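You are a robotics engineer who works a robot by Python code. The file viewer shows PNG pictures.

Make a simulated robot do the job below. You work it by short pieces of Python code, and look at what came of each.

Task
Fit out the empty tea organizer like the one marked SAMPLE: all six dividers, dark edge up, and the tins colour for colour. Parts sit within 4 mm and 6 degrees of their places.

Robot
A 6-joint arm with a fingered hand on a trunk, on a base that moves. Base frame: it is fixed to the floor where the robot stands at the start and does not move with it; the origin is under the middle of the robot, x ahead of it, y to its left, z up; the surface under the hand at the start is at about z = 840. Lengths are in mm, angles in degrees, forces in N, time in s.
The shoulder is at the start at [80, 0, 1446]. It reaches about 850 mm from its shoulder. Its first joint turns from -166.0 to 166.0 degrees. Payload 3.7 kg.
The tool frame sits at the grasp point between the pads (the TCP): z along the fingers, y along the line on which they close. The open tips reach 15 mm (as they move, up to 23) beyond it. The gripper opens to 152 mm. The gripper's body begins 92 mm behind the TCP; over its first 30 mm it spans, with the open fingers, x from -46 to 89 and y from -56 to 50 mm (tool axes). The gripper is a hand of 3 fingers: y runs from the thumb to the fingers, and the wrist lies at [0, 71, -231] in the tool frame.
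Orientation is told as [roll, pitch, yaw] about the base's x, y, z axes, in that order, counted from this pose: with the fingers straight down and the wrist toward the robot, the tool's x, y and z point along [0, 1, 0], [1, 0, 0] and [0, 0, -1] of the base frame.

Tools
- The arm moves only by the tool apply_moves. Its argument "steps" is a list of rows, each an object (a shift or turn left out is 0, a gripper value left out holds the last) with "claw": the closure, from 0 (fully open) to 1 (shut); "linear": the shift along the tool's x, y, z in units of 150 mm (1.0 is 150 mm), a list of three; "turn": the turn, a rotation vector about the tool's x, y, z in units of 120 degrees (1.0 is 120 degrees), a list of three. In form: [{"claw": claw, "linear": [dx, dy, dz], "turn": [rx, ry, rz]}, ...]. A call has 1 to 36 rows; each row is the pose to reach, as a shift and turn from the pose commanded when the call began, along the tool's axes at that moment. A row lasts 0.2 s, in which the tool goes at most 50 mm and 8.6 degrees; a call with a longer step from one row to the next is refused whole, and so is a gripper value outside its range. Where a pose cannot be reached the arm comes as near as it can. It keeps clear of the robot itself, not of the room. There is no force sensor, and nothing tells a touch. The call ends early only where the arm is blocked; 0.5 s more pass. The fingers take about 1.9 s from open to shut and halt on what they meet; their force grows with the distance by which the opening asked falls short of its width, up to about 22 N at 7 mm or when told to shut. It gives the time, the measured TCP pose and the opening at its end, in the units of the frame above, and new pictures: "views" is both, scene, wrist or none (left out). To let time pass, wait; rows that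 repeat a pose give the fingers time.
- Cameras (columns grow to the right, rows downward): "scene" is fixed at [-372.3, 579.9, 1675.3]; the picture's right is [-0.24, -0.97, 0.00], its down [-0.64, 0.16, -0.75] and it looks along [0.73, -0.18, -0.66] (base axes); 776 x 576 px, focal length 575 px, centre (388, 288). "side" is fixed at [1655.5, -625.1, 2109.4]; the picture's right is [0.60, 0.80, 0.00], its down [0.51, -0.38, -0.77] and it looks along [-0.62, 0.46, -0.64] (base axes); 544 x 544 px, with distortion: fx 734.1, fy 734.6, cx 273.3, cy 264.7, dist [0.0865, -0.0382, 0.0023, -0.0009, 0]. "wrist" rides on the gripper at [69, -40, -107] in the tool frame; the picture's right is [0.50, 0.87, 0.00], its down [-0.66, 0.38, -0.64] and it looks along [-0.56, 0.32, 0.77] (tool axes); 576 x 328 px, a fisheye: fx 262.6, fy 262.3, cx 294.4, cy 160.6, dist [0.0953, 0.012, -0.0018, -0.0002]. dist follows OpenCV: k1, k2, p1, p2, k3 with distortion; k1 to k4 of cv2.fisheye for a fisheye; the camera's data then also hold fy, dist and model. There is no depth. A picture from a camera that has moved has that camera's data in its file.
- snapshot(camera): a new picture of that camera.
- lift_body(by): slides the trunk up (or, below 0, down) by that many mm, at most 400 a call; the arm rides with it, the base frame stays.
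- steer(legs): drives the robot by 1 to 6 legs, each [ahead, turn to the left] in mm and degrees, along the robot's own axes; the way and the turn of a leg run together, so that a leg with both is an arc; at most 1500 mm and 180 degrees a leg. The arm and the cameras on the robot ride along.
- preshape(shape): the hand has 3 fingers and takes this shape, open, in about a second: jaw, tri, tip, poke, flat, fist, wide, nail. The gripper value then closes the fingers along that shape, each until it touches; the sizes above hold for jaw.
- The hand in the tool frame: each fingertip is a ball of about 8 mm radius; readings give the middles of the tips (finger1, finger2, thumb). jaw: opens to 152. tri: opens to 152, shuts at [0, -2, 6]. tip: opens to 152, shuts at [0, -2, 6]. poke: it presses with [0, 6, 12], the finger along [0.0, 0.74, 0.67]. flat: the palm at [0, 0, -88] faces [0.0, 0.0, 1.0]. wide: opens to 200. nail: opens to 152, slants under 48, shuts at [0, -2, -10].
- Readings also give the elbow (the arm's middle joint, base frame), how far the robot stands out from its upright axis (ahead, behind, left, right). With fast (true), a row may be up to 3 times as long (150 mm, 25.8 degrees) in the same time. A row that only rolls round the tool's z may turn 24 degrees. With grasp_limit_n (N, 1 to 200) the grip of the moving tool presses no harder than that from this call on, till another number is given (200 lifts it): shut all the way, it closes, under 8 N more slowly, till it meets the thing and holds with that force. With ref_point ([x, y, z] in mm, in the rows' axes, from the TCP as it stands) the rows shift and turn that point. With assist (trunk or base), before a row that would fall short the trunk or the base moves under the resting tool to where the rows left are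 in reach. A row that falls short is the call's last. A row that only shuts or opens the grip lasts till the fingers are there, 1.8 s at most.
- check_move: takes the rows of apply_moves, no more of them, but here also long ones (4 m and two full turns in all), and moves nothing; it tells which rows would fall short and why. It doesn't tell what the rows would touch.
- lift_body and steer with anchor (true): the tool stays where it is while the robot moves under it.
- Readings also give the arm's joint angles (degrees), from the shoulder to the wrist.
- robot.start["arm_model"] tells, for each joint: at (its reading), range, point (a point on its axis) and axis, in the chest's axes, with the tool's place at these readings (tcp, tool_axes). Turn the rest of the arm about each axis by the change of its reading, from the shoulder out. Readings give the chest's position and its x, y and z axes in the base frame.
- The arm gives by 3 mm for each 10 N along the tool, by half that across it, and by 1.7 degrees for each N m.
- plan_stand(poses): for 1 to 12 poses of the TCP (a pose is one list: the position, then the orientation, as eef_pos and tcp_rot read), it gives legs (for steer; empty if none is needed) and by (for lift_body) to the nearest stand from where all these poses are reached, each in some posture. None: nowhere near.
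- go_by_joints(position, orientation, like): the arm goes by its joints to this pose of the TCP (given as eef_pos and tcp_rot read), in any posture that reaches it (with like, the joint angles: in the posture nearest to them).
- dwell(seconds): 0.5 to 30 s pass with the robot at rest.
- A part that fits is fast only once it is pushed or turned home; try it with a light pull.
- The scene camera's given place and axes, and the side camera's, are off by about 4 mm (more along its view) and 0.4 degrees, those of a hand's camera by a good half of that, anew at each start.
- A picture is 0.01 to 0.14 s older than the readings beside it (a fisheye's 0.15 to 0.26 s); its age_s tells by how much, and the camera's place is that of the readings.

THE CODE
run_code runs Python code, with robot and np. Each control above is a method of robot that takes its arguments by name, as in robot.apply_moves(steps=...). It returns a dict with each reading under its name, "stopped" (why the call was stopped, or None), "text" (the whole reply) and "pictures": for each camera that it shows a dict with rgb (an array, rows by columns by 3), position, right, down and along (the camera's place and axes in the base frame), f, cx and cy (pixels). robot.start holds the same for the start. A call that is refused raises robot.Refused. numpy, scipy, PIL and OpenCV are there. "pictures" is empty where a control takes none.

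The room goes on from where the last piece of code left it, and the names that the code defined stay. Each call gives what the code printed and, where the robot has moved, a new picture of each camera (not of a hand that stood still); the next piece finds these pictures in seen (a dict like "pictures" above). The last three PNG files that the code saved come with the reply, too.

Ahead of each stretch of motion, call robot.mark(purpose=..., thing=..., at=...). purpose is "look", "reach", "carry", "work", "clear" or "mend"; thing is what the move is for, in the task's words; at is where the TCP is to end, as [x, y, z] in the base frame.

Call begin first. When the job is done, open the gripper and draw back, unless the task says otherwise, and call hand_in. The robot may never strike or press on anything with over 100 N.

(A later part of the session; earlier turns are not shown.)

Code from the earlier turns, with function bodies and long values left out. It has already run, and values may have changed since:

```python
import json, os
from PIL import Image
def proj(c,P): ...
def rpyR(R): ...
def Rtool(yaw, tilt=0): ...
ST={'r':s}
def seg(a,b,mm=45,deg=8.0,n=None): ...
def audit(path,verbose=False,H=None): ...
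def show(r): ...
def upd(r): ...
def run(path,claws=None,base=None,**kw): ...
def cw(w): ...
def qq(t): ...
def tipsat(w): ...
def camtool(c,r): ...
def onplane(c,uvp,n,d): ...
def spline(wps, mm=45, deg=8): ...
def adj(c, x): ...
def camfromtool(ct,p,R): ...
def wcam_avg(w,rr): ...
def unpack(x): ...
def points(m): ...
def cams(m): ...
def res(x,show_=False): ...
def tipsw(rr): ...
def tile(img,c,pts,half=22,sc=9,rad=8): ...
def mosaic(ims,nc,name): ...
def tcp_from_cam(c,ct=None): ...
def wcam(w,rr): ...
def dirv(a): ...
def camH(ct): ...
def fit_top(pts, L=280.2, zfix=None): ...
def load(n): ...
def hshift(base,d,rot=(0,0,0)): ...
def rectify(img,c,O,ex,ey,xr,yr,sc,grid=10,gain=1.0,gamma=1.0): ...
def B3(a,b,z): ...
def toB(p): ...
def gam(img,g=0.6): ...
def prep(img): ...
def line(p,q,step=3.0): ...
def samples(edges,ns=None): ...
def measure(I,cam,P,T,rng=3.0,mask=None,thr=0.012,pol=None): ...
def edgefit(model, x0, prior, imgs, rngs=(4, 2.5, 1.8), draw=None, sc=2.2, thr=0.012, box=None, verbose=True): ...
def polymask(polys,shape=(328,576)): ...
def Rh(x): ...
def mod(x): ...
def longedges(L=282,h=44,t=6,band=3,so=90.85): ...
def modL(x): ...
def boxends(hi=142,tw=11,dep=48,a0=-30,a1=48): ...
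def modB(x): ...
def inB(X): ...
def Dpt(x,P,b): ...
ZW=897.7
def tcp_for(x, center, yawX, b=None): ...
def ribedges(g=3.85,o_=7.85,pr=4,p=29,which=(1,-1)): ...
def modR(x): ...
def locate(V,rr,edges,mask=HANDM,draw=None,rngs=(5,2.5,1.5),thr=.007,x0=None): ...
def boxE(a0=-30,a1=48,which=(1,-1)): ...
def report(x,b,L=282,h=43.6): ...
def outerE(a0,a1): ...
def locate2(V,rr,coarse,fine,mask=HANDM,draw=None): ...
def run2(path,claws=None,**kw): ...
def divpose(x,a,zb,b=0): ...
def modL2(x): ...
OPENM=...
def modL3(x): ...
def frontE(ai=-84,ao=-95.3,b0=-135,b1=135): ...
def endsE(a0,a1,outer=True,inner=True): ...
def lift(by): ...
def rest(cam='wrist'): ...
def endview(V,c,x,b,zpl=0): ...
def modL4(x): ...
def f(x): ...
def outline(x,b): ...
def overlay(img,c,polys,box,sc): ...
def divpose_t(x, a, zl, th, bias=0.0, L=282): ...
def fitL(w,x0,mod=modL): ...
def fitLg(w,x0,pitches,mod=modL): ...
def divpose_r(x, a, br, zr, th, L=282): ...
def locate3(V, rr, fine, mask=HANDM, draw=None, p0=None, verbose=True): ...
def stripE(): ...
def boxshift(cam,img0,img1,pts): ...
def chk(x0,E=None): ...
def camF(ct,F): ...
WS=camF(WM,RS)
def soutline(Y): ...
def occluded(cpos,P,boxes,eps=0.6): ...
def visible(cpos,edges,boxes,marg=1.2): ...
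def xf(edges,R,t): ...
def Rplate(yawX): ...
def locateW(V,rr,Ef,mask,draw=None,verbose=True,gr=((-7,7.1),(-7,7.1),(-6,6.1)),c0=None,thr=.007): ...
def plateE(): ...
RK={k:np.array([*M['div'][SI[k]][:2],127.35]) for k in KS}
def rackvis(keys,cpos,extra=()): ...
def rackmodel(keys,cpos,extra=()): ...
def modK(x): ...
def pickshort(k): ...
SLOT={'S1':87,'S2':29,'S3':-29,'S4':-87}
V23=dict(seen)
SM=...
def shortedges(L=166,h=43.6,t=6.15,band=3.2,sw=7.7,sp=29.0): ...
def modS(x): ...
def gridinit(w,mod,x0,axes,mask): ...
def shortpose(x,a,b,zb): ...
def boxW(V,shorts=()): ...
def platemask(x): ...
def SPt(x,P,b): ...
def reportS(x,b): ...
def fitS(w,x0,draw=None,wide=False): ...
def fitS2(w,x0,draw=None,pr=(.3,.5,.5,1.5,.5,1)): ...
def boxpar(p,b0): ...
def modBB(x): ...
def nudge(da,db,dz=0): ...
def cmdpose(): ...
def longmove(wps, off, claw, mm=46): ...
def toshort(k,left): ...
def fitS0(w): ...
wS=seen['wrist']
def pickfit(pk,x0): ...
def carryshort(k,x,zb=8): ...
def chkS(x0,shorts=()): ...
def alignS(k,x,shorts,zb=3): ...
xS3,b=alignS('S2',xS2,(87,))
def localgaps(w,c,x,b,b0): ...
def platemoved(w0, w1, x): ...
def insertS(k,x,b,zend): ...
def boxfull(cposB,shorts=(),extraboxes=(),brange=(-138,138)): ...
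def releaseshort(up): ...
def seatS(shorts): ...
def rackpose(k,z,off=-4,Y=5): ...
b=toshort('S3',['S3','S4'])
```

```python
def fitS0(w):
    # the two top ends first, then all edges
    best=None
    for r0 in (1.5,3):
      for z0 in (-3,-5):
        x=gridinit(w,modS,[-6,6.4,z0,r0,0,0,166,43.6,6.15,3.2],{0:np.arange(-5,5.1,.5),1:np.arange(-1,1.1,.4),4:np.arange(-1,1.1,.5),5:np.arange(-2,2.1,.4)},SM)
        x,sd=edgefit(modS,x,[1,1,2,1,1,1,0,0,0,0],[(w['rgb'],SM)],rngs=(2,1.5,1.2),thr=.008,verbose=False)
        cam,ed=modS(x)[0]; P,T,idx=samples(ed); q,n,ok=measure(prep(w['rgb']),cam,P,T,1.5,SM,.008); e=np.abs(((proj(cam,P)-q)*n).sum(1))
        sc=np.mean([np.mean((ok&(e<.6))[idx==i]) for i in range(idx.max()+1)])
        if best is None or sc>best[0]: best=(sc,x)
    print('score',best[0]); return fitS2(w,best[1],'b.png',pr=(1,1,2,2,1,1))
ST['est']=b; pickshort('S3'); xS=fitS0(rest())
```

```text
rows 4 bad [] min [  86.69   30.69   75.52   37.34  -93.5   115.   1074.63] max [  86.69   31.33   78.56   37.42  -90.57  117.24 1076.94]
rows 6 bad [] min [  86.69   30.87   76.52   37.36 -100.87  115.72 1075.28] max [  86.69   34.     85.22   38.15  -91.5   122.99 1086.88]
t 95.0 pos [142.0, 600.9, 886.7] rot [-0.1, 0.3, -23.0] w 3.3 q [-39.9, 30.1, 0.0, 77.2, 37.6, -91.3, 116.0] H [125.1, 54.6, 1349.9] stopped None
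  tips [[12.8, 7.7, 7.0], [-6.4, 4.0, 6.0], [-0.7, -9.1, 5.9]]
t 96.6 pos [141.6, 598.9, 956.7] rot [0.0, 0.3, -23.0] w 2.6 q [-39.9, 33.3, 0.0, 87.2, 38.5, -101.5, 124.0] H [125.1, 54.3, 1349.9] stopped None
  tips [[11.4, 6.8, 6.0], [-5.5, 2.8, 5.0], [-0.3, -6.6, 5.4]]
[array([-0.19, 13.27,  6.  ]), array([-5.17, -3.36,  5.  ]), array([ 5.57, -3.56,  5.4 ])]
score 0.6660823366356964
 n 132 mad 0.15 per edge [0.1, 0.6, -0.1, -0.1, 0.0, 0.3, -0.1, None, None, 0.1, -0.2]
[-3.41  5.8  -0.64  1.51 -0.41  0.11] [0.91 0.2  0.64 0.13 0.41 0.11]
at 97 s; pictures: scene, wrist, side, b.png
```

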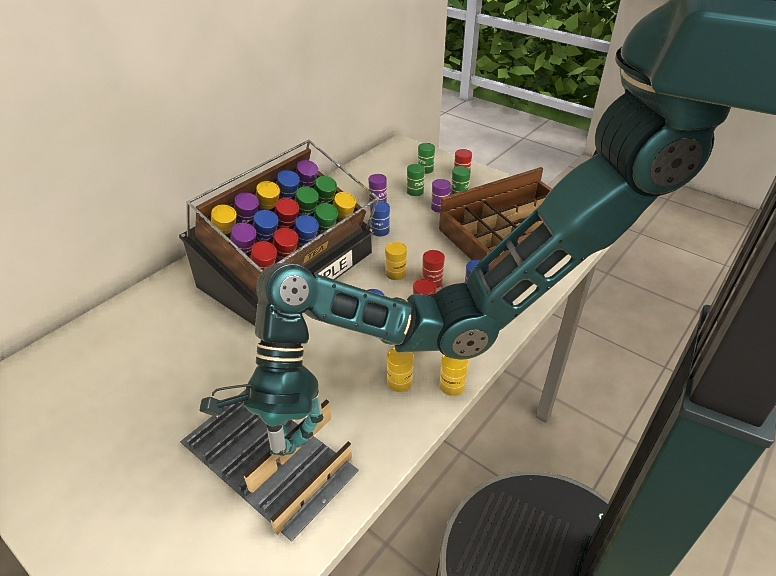

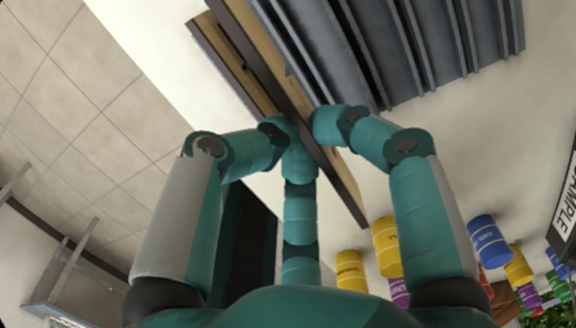

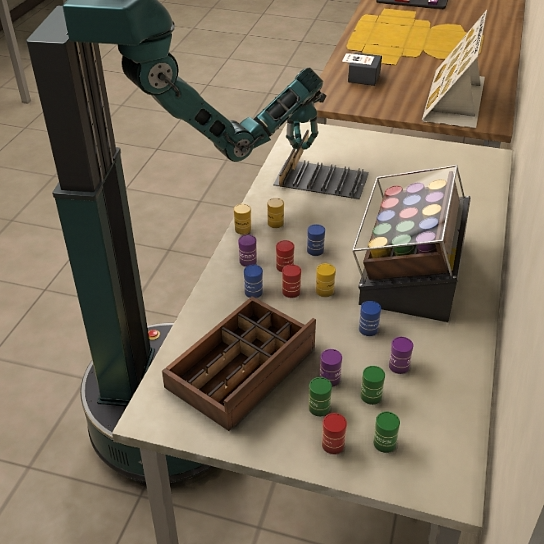

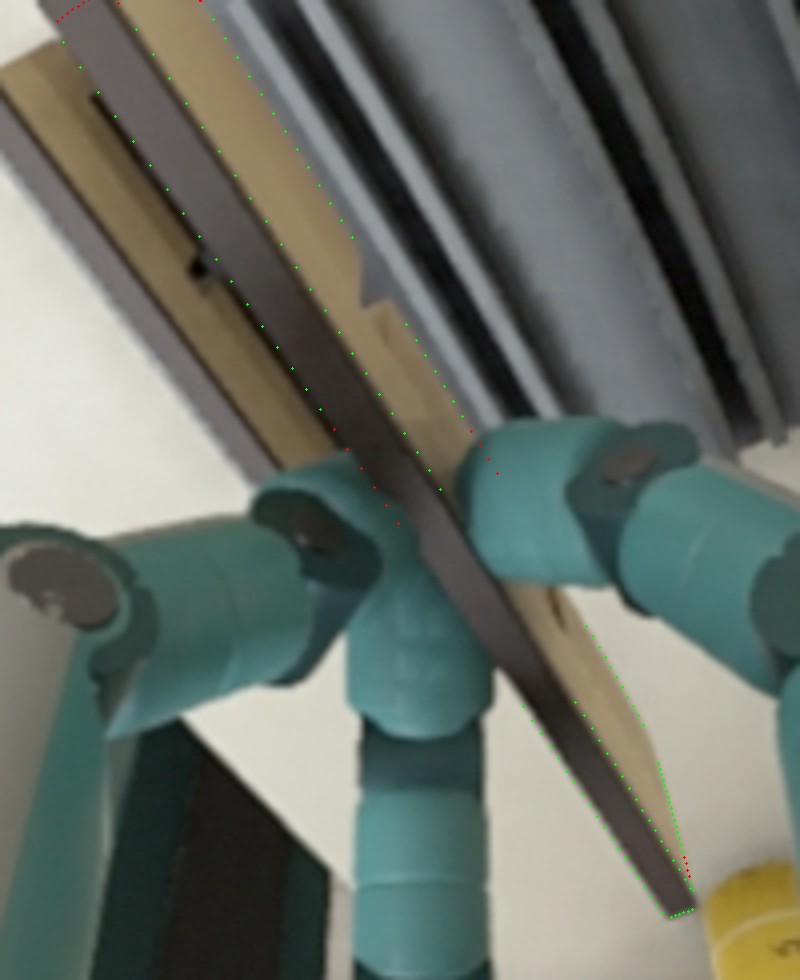

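```python
wS3=seen['wrist']
def slotE(xa,xb,t=6.15): return [line((xa,t/2,29),(xa,t/2,39),1),line((xb,t/2-.6,43.6),(xb,-t/2+2.2,43.6),.4)]
xS1cal=np.array([-5.2,6.43,-3.78,3.43,0.3,-0.41,166,43.6,6.15,3.2]); xS2cal=np.array([-9.64,6.43,-5.68,2.14,-0.23,0.51,166,43.6,6.15,3.2])
ims=[]
for w_,xc in ((V23['wrist'],xS1cal),(wS,xS2cal)):
    print(edgefit(lambda y:[(WS,xf(slotE(*y),Rh(xc[3:6]),xc[:3]))],[32.9,24.5],[2,2],[(w_['rgb'],None)],rngs=(2,1.5),thr=.006,draw='t.png',box=(270,50,320,110),sc=8)); ims.append(Image.open('t.png').copy())
ims.append(Image.fromarray(gam(wS3['rgb'],.75)).crop((190,0,240,60)).resize((400,480),Image.BICUBIC))
mosaic(ims,3,'a.png'); os.remove('t.png')
```

```text
n 20 mad 0.11 per edge [0.0, 0.0]
(array([32.69, 23.72]), array([0.19, 0.11]))
 n 20 mad 0.07 per edge [-0.0, -0.1]
(array([32.18, 24.05]), array([0.19, 0.12]))
at 97 s; pictures: a.png
```

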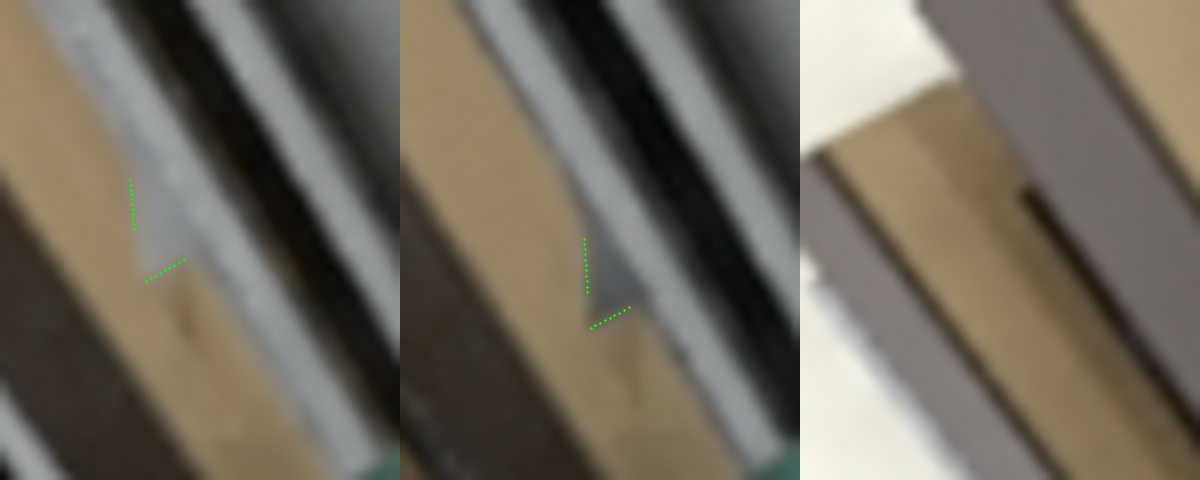

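```python
def modS(x): return [(WS,xf(shortedges(*x[6:10])+slotE(32.45,23.9),Rh(x[3:6]),x[:3]))]
xS=fitS2(wS3,np.array([-1.8,6.1,-2.3,1.8,-.1,0.1,166,43.6,6.15,3.2]),'b.png',pr=(2,1,2,2,1,1))
xS=fitS2(wS3,xS,'b.png',pr=(2,1,2,2,1,1))
print(proj(WS,Rh(xS[3:6])@np.array([83,-3.07,0])+xS[:3]))
```

```text
n 151 mad 0.22 per edge [0.2, 0.7, -0.3, -0.2, -0.1, 0.2, -0.2, None, None, 0.0, -0.3, -0.3, -0.4]
[-0.65  6.29 -2.3   1.63 -0.51  0.09] [0.18 0.17 0.53 0.13 0.36 0.1 ]
 n 151 mad 0.22 per edge [0.2, 0.7, -0.3, -0.2, -0.1, 0.2, -0.2, None, None, 0.0, -0.3, -0.3, -0.4]
[-0.62  6.27 -2.24  1.62 -0.57  0.08] [0.18 0.17 0.53 0.13 0.36 0.1 ]
[[202.98  -0.05]]
at 97 s; pictures: b.png
```

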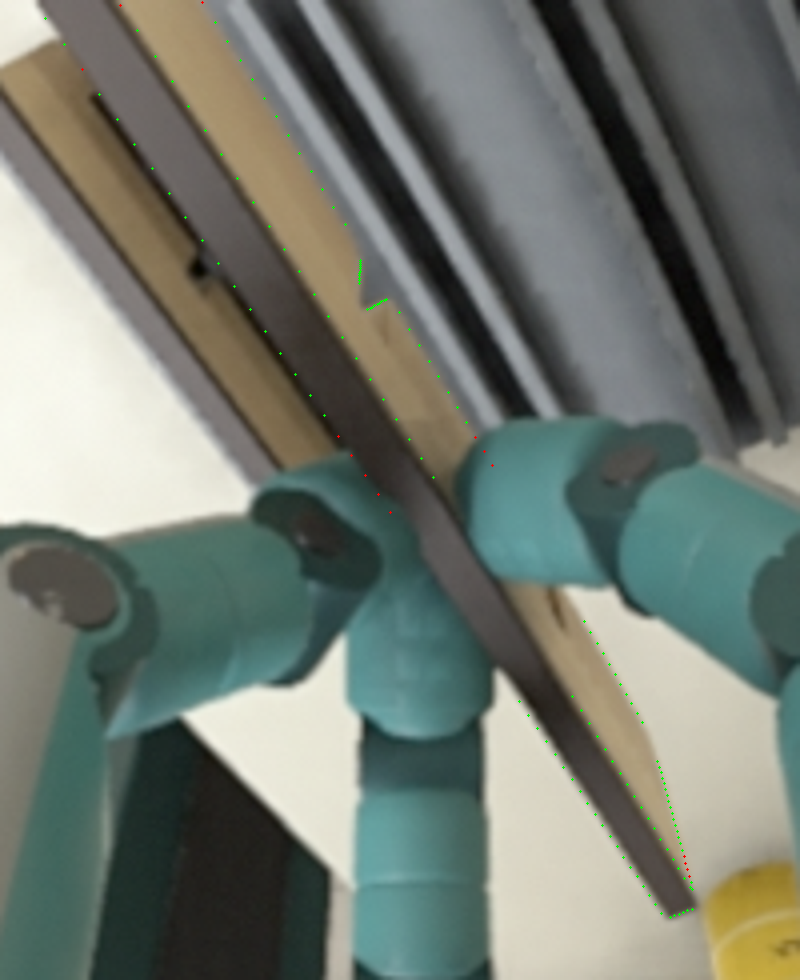

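```python
xS[0]=-0.8; OFFB=np.array([0.7,-4.5,-.5])
def chkS(x0,shorts,b0):
    w=rest(); ST['w']=w
    x=fitS2(w,x0,'b.png',pr=(.03,.3,.2,1.5,.15,1))
    c,b=locateW(w,ST['r'],boxW(w,shorts),SM|platemask(x),draw='a.png',verbose=False,thr=.006); reportS(x,b); localgaps(w,c,x,b,b0)
    print('tcp',toB(b[0]),rpyR(b[1]),'est',toB(ST['est'][0]),rpyR(ST['est'][1])); return x,b
if carryshort('S3',xS): xS2,b=chkS(xS,(87,29),-29)
```

```text
rows 23 bad [] min [ -21.11   17.85   73.87   31.72 -107.61  121.44 1035.7 ] max [  82.23   39.25  119.11   38.38  -92.61  145.69 1107.7 ]
t 101.7 pos [696.3, -23.6, 946.3] rot [1.4, -0.1, -134.9] w 2.7 q [68.1, 38.8, 0.0, 74.4, 35.5, -92.9, 121.4] H [124.4, 52.9, 1350.4] stopped None
  tips [[11.4, 6.8, 6.0], [-5.5, 2.8, 5.0], [-0.3, -6.6, 5.4]]
 n 152 mad 0.27 per edge [0.3, 0.1, -0.3, 0.1, 0.2, 0.1, 0.1, None, None, 0.4, -0.6, 0.2, -1.0]
[-0.79  6.39 -2.14  1.85 -0.5   0.03] [0.03 0.06 0.17 0.1  0.12 0.04]
 cam dev [ 1.13  1.67 -0.81  0.29  0.04  0.09] sd [0.26 0.22 0.06 0.06 0.05 0.02]
(83, 0, 43.6) [ 77.93 -23.71   8.33]
(-83, 0, 43.6) [-88.07 -24.12   8.59]
(83, 0, 0) [ 78.   -24.33  51.92]
(-83, 0, 0) [-88.   -24.74  52.19]
{'back': 83.01, 'Lb near': 32.27, 'Lb far': 25.85, 'Lf near': -25.32, 'Lf far': -31.53, 'front': -83.66} plate ends [ 77.93 -88.07] centre -5.07
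 wall mid -0.32499999999999574 Lb-29 0.060000000000002274 Lf+29 0.5749999999999993
tcp [ -4.22 -18.18 947.51] [   1.1    -0.17 -134.87] est [ -0.69 -21.29 946.9 ] [   1.69   -0.31 -134.97]
at 102 s; pictures: scene, wrist, side, b.png, a.png
```

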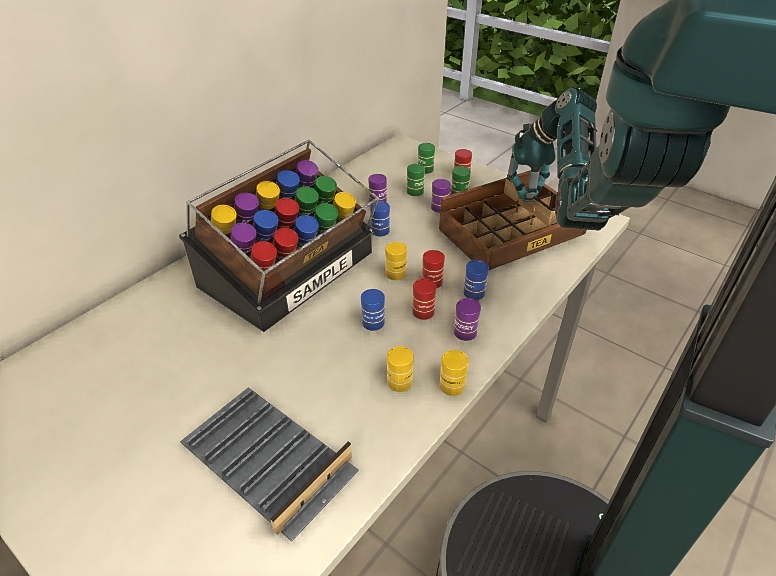

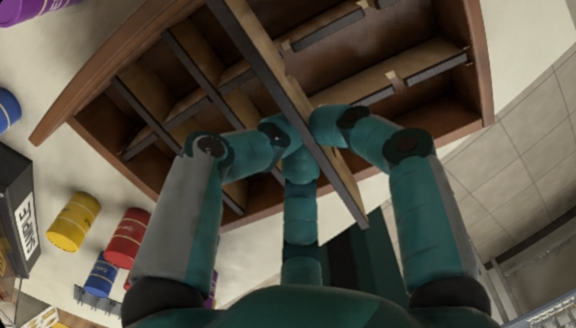

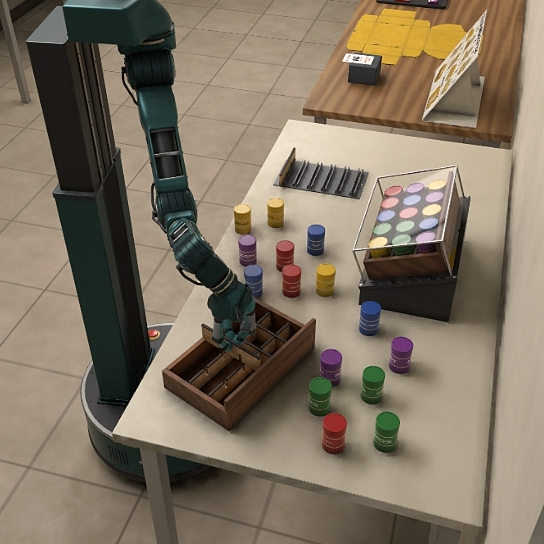

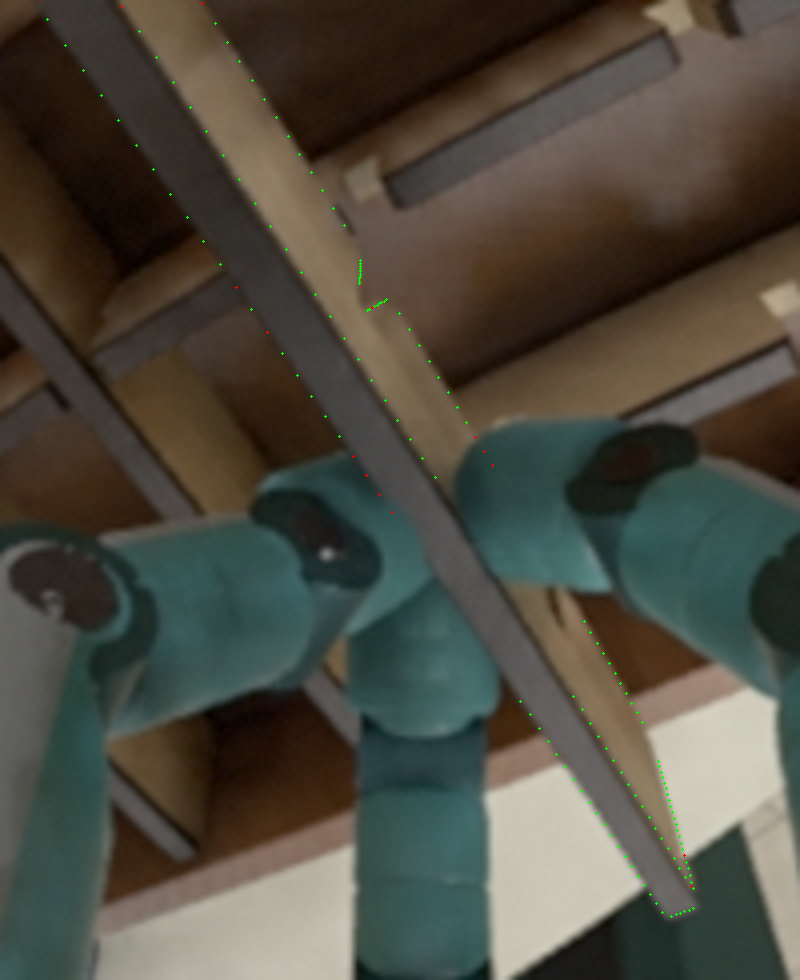

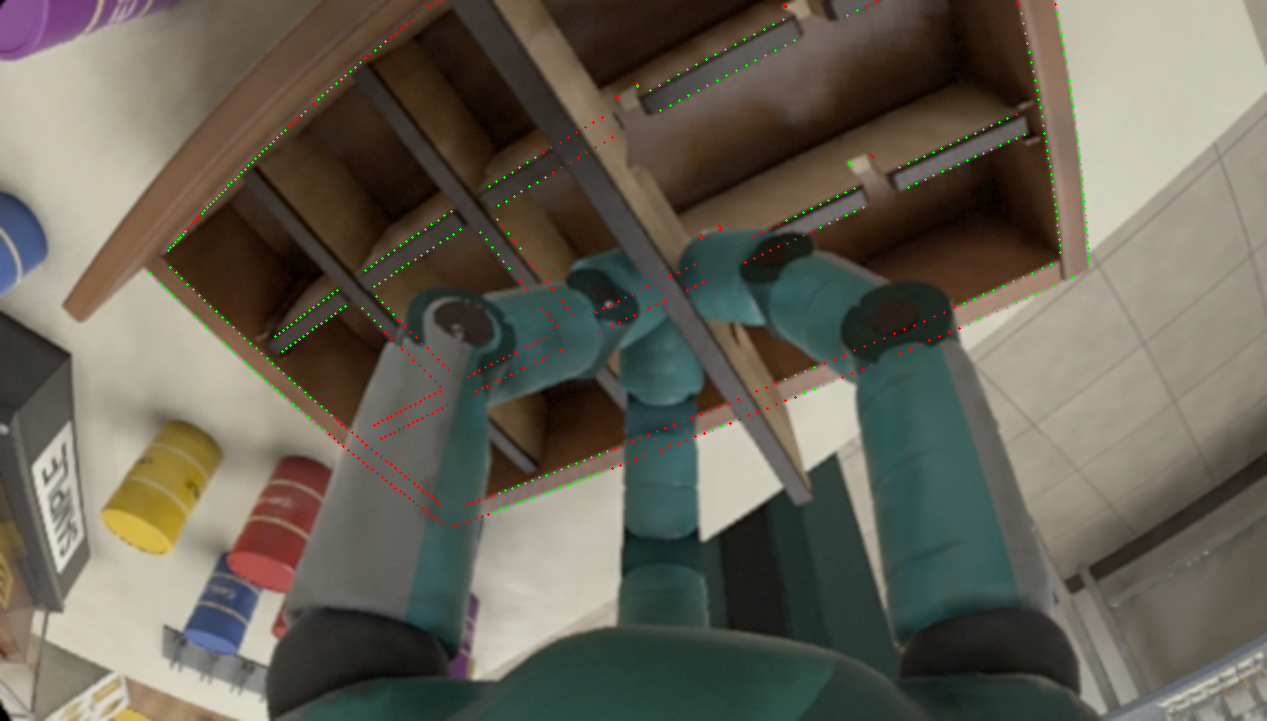

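```python
def alignS(k,x,shorts,zb=3,a=0.35):
    t=shortpose(x,a,SLOT[k]+.1,zb); path=seg(ST['est'],t,n=2)
    if audit(path):
        run2(path,1); return chkS(x,shorts,SLOT[k])
ST['est']=b; xS3,b=alignS('S3',xS2,(87,29))
```

```text
rows 2 bad [] min [ -21.38   39.47   71.55   34.91  -92.17  120.21 1109.14] max [ -21.26   39.77   72.74   35.28  -91.19  120.82 1110.44]
t 102.6 pos [704.4, -25.9, 941.3] rot [2.5, -0.5, -135.0] w 2.7 q [67.7, 39.7, 0.0, 71.7, 34.6, -90.8, 120.1] H [126.3, 54.3, 1350.5] stopped None
  tips [[11.4, 6.8, 6.0], [-5.5, 2.8, 5.0], [-0.3, -6.6, 5.4]]
 n 154 mad 0.24 per edge [0.2, 0.1, -0.4, 0.2, 0.0, 0.0, 0.1, None, None, 0.3, -0.9, -0.5, -0.9]
[-0.78  6.38 -2.03  1.76 -0.39  0.09] [0.03 0.06 0.17 0.1  0.12 0.04]
 cam dev [ 2.41 -0.69 -0.86  0.16 -0.08  0.19] sd [0.27 0.23 0.06 0.06 0.05 0.02]
(83, 0, 43.6) [ 85.78 -31.75   2.82]
(-83, 0, 43.6) [-80.22 -32.18   2.2 ]
(83, 0, 0) [ 85.62 -31.37  46.42]
(-83, 0, 0) [-80.38 -31.8   45.8 ]
{'back': 82.73, 'Lb near': 32.32, 'Lb far': 25.94, 'Lf near': -25.27, 'Lf far': -31.6, 'front': -83.58} plate ends [ 85.78 -80.22] centre 2.78
 wall mid -0.42499999999999716 Lb-29 0.13000000000000256 Lf+29 0.5649999999999977
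tcp [  3.4  -25.29 941.54] [   2.25   -0.6  -134.82] est [  1.15 -22.58 941.96] [   1.85   -0.5  -135.02]
at 103 s; pictures: scene, wrist, side, b.png, a.png
```

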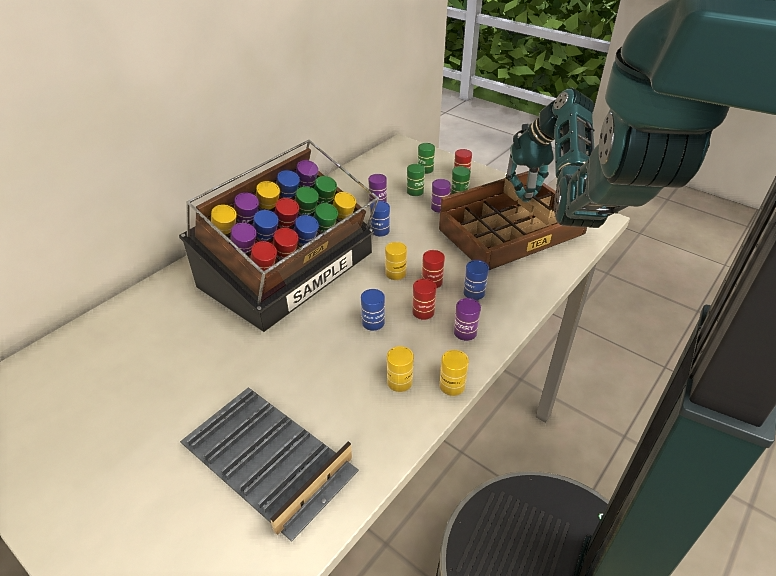

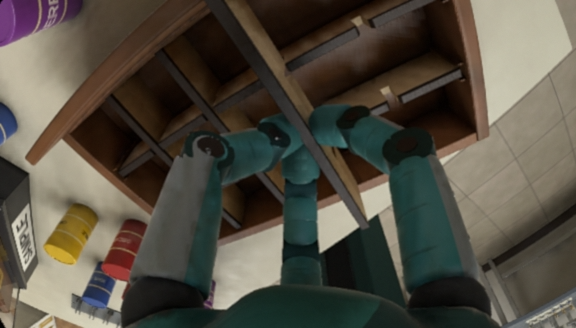

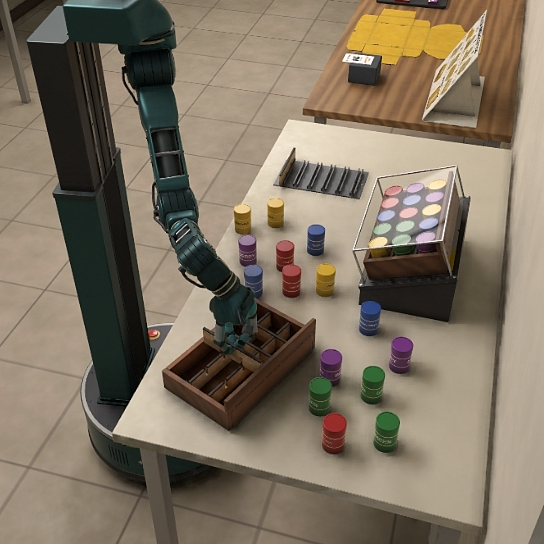

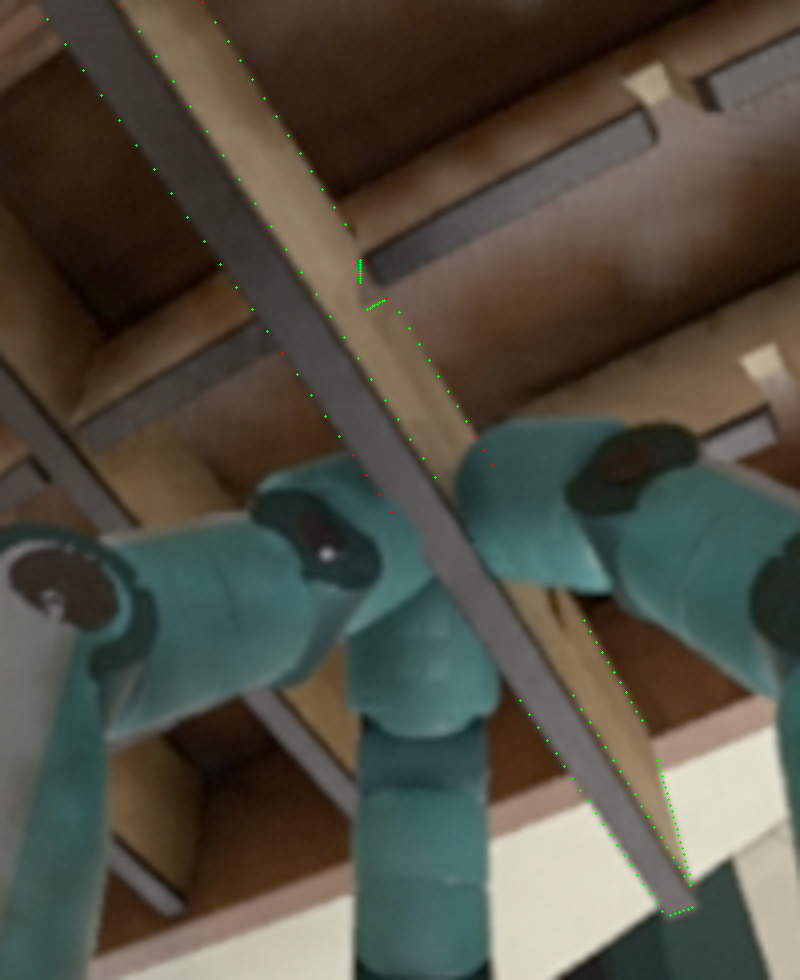

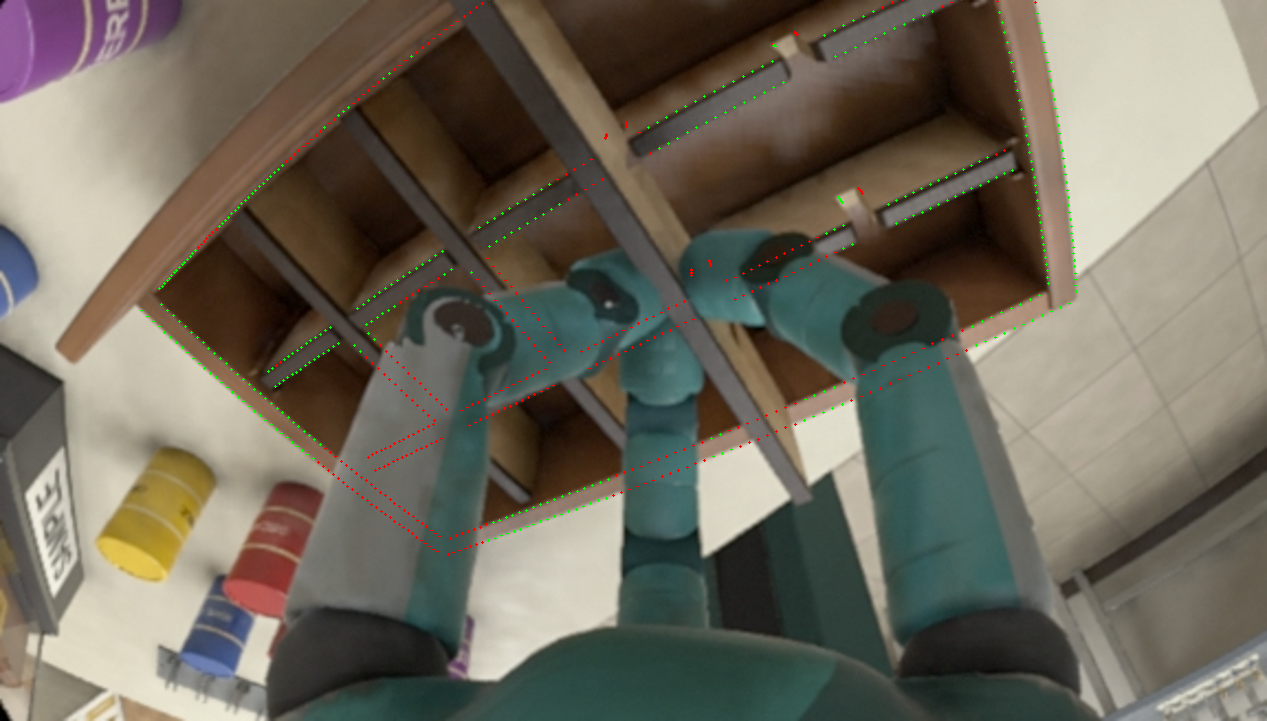

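```python
def offS(x,b,k,a=0.4):
    P=np.mean([toB(SPt(x,Q,b)) for Q in [(83,0,43.6),(-83,0,43.6)]],0); return a-P[0],SLOT[k]+.1-P[1],P[2]-ZW
ST['est']=b; d=offS(xS3,b,'S3'); print(d); nudge(d[0],d[1]); xS4,b=chkS(xS3,(87,29),-29); print(offS(xS4,b,'S3'))
```

```text
(np.float64(-2.3824494680524766), np.float64(3.0616325130823014), np.float64(2.5132959634034933))
t 103.1 pos [701.0, -23.9, 941.6] rot [2.5, -0.5, -135.0] w 2.7 q [67.5, 39.0, 0.0, 73.0, 34.6, -91.2, 120.5] H [126.3, 54.3, 1350.5] stopped None
  tips [[11.4, 6.8, 6.0], [-5.5, 2.8, 5.0], [-0.3, -6.6, 5.4]]
 n 142 mad 0.17 per edge [0.3, 0.1, -0.3, 0.2, 0.0, -0.0, 0.1, None, None, 0.2, None, -0.5, -0.5]
[-0.77  6.29 -1.7   1.71 -0.14  0.15] [0.03 0.06 0.18 0.1  0.12 0.04]
 cam dev [ 4.23 -3.05 -2.75  0.13 -0.04  0.13] sd [0.26 0.23 0.05 0.06 0.05 0.02]
(83, 0, 43.6) [ 85.64 -31.41   2.77]
(-83, 0, 43.6) [-80.35 -31.56   1.18]
(83, 0, 0) [ 85.22 -31.01  46.37]
(-83, 0, 0) [-80.77 -31.17  44.78]
{'back': 82.67, 'Lb near': 32.31, 'Lb far': 25.92, 'Lf near': -25.29, 'Lf far': -31.59, 'front': -83.63} plate ends [ 85.64 -80.35] centre 2.64
 wall mid -0.4799999999999969 Lb-29 0.11500000000000199 Lf+29 0.5600000000000023
tcp [  3.   -24.87 941.33] [   2.28   -0.52 -134.86] est [  1.02 -22.22 941.54] [   2.25   -0.6  -134.82]
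(np.float64(-2.242581448327256), np.float64(2.5857628229854654), np.float64(1.9743098605767955))
at 103 s; pictures: scene, wrist, side, b.png, a.png
```

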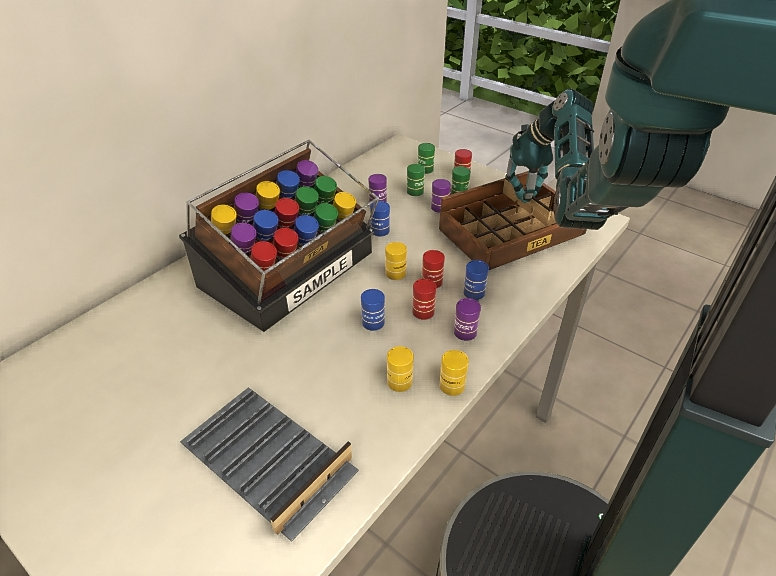

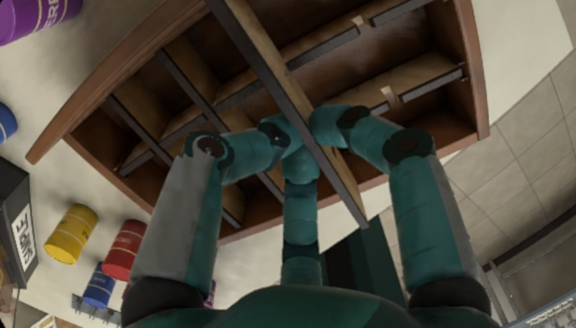

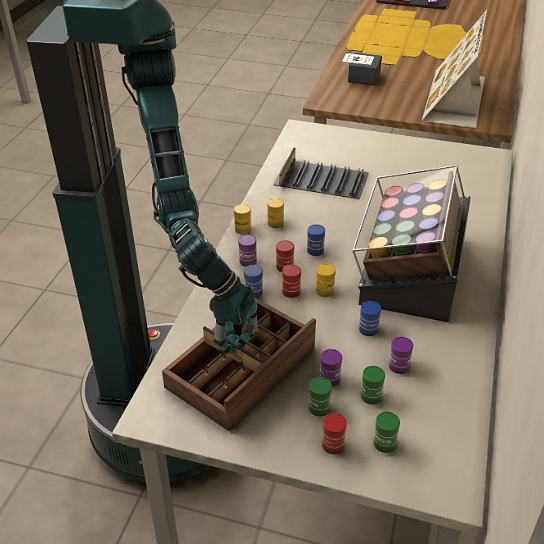

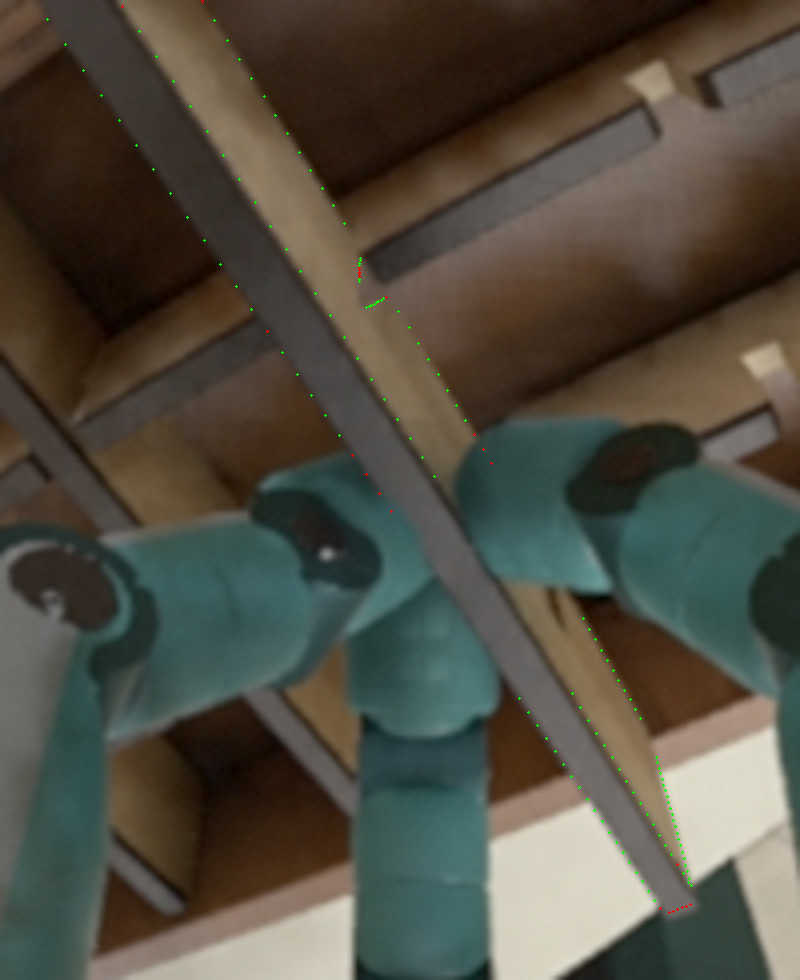

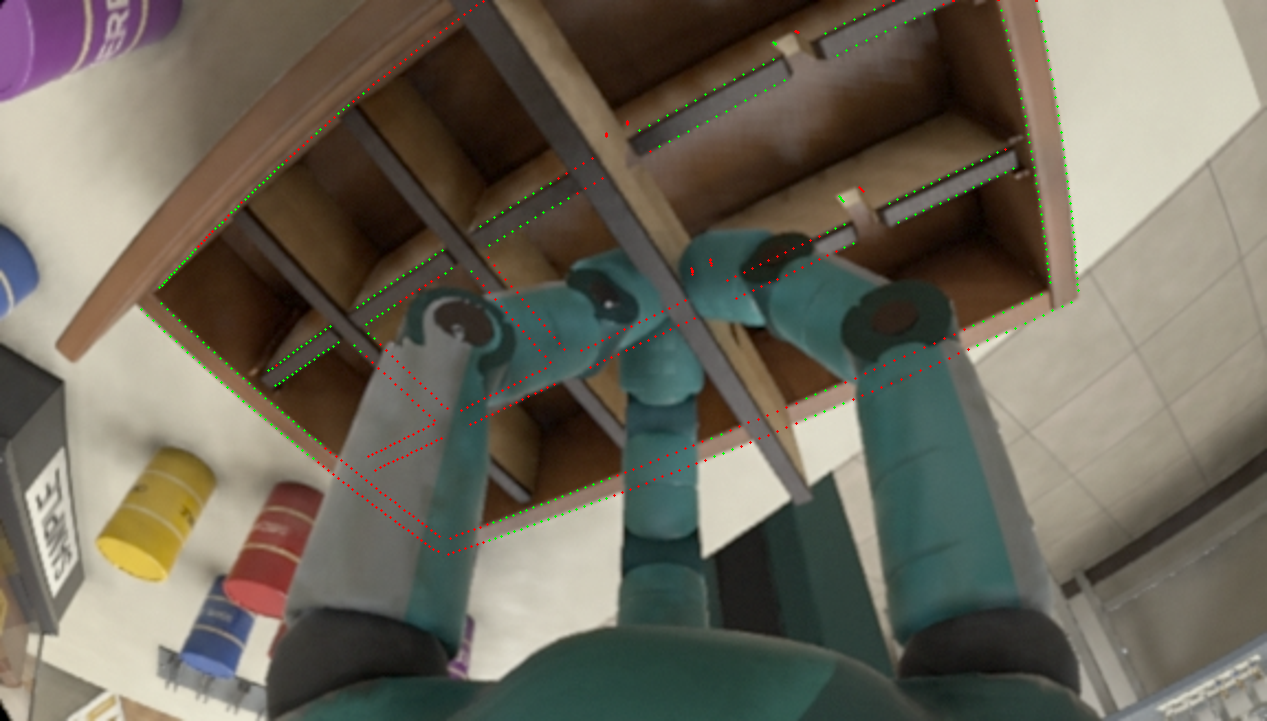

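```python
ST['est']=b; d=offS(xS2,b,'S3'); print(d); nudge(d[0],d[1]); xS4,b=chkS(xS2,(87,29),-29); print(offS(xS4,b,'S3'),offS(xS2,b,'S3'))
```

```text
(np.float64(-1.950645120332608), np.float64(2.563648898778073), np.float64(2.4083710632768316))
t 103.7 pos [698.6, -20.7, 941.5] rot [2.5, -0.5, -135.0] w 2.7 q [67.4, 38.5, 0.0, 74.0, 34.5, -91.5, 120.9] H [126.3, 54.4, 1350.5] stopped None
  tips [[11.4, 6.8, 6.0], [-5.5, 2.8, 5.0], [-0.3, -6.6, 5.4]]
 n 149 mad 0.16 per edge [0.4, 0.1, -0.3, 0.1, 0.1, 0.0, 0.1, None, None, 0.2, None, 0.0, -0.5]
[-0.77  6.3  -1.74  1.73 -0.19  0.13] [0.03 0.06 0.17 0.1  0.12 0.04]
 cam dev [ 4.07 -2.94 -1.2   0.16  0.    0.19] sd [0.25 0.21 0.05 0.06 0.05 0.02]
(83, 0, 43.6) [ 83.1  -27.29   1.96]
(-83, 0, 43.6) [-82.9  -27.44   0.58]
(83, 0, 0) [ 82.74 -26.94  45.55]
(-83, 0, 0) [-83.26 -27.09  44.18]
{'back': 82.81, 'Lb near': 32.27, 'Lb far': 25.9, 'Lf near': -25.34, 'Lf far': -31.61, 'front': -83.62} plate ends [ 83.1 -82.9] centre 0.1
 wall mid -0.40500000000000114 Lb-29 0.08500000000000085 Lf+29 0.5249999999999986
tcp [  0.51 -20.79 940.59] [   2.22   -0.52 -134.89] est [  1.05 -22.3  941.33] [   2.28   -0.52 -134.86]
(np.float64(0.30115214809769386), np.float64(-1.5343824106508706), np.float64(1.270140593732549)) (np.float64(0.5565716846140646), np.float64(-1.546038710818003), np.float64(1.6654410930042332))
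at 104 s; pictures: scene, wrist, side, b.png, a.png
```

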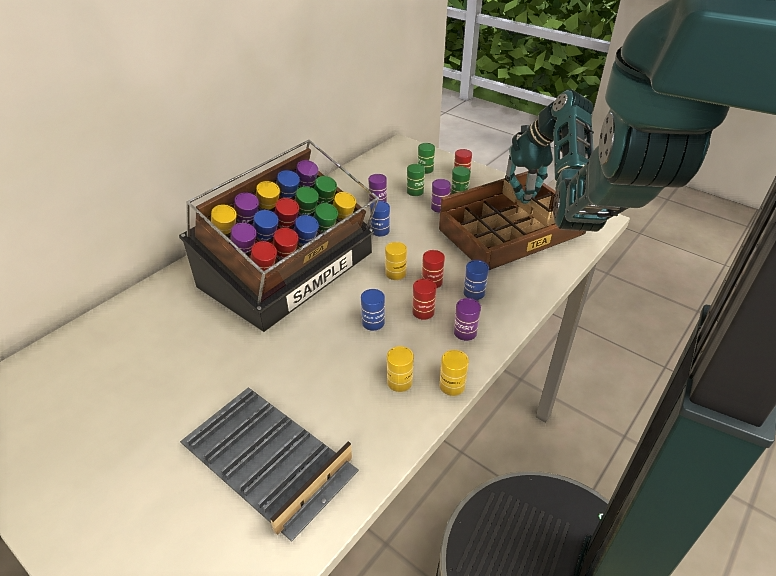

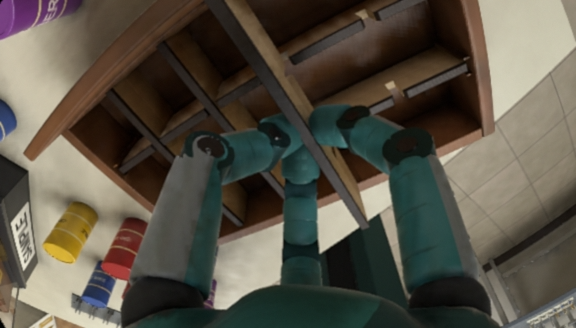

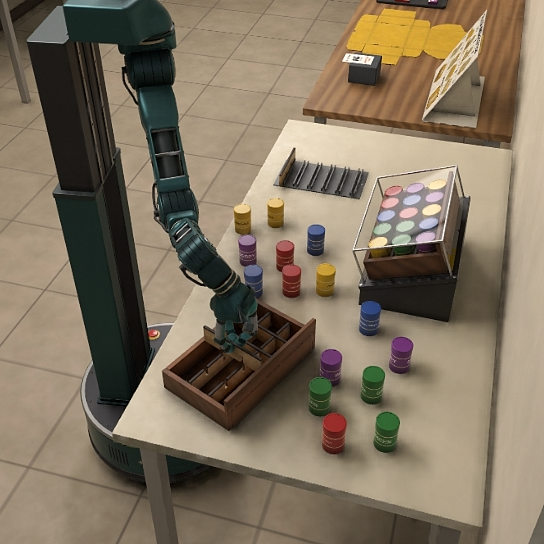

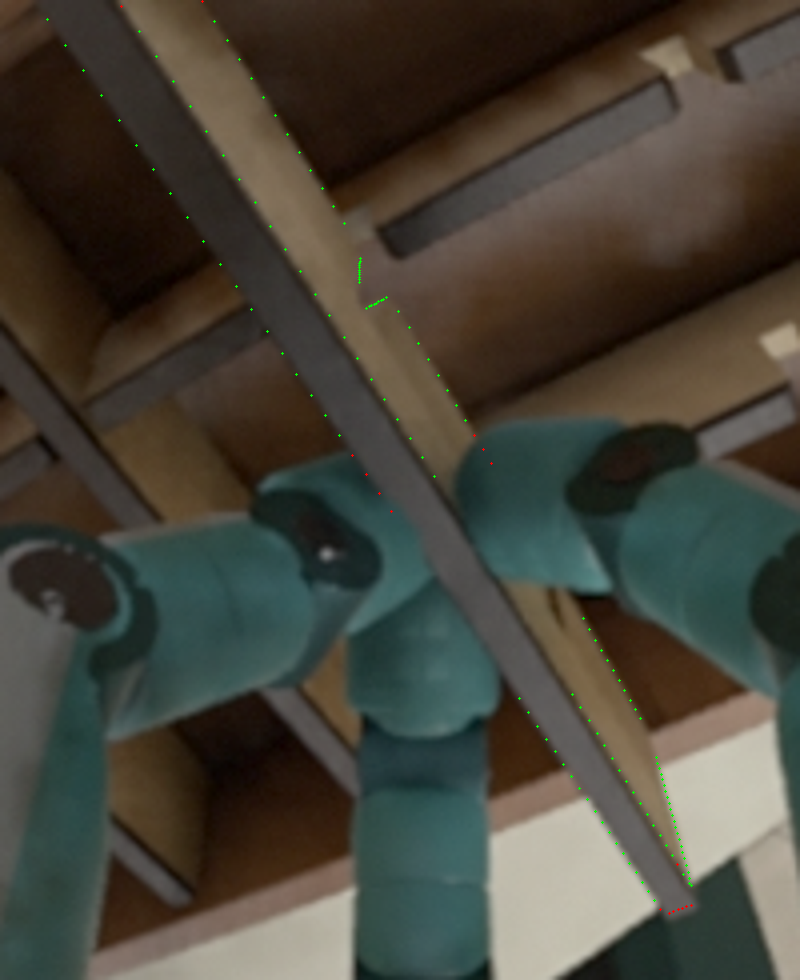

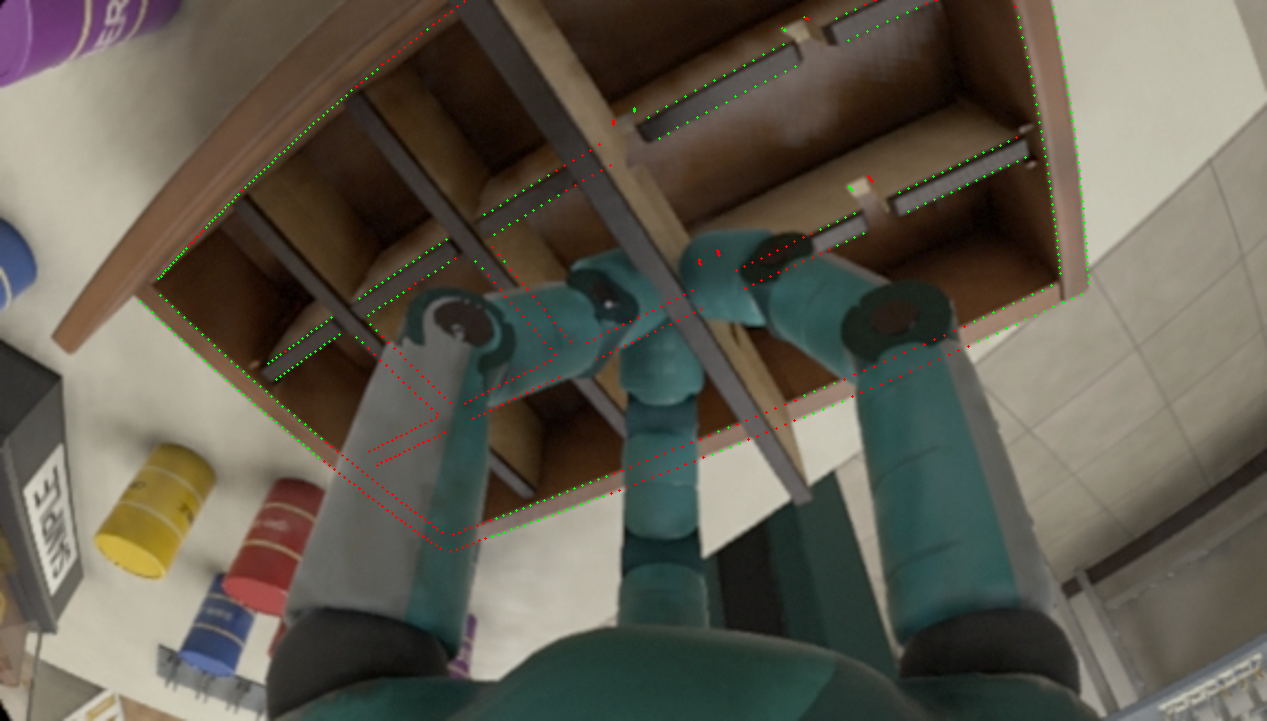

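```python
ok=insertS('S3',xS2,b,-42); print(ok)
if ok: releaseshort(48); seatS((87,29,-29))
```

```text
t 104.6 pos [699.9, -22.7, 925.1] rot [2.5, -0.5, -135.0] w 2.7 q [67.4, 38.5, 0.0, 74.0, 34.5, -91.5, 120.9] H [125.6, 54.1, 1333.5] stopped None
  tips [[11.4, 6.8, 6.0], [-5.5, 2.8, 5.0], [-0.3, -6.6, 5.4]]
band shift px near, far (np.float64(-0.04006183819871299), np.float64(0.15961923485769153), np.int64(21), np.int64(18))
t 105.5 pos [697.8, -23.3, 897.2] rot [2.6, -0.4, -135.0] w 2.7 q [67.4, 38.3, 0.0, 73.7, 34.5, -91.0, 120.6] H [125.7, 53.3, 1308.7] stopped None
  tips [[11.4, 6.8, 6.0], [-5.3, 3.1, 5.0], [-0.3, -6.6, 5.4]]
band shift px near, far (np.float64(0.4572747930832558), np.float64(-2.0576199580194903), np.int64(21), np.int64(18))
False
at 106 s; pictures: scene, wrist, side
```

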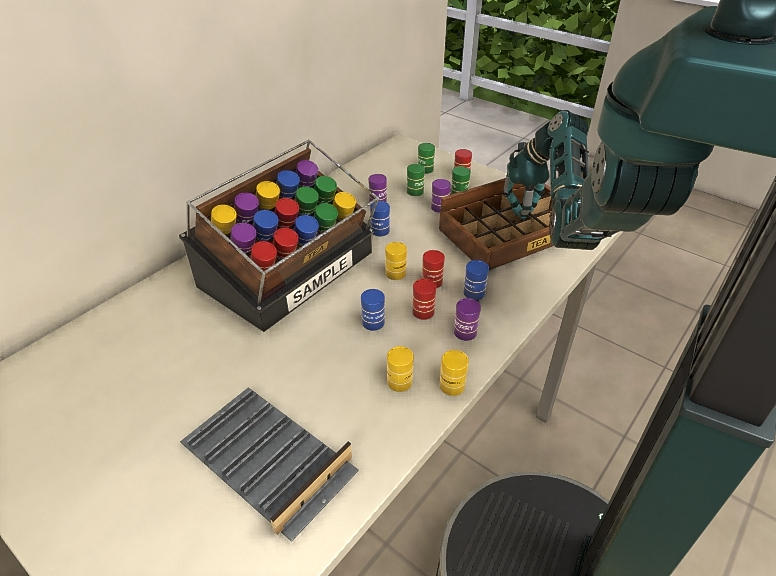

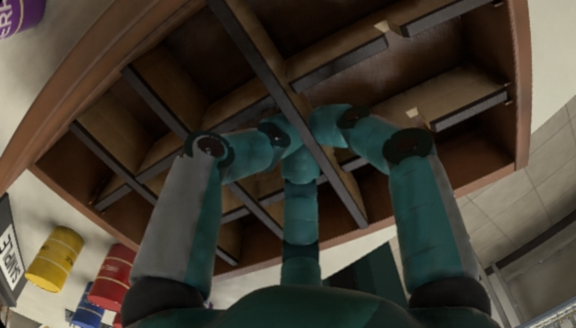

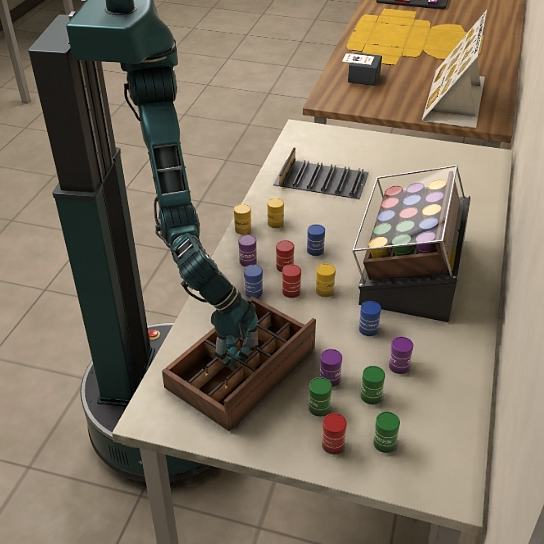

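```python
releaseshort(46); seatS((87,29,-29))
```

```text
t 107.4 pos [699.2, -21.7, 903.4] rot [2.3, -0.6, -135.0] w 21.4 q [67.3, 38.6, 0.0, 74.6, 34.5, -92.1, 121.4] H [125.6, 53.8, 1308.7] stopped None
  tips [[15.1, 8.9, 5.9], [-16.8, 8.7, 6.1], [-0.1, -18.5, 6.2]]
t 108.5 pos [698.3, -21.1, 950.0] rot [2.3, -0.6, -135.0] w 21.4 q [67.4, 38.8, 0.0, 75.1, 34.5, -92.7, 121.8] H [126.7, 53.8, 1351.0] stopped None
  tips [[15.1, 8.9, 5.9], [-16.8, 8.7, 6.1], [-0.1, -18.5, 6.2]]
 cam dev [ 4.84 -1.97 -1.83  0.12  0.27  0.25] sd [0.18 0.19 0.06 0.05 0.04 0.02]
at 109 s; pictures: scene, wrist, side, c.png
```

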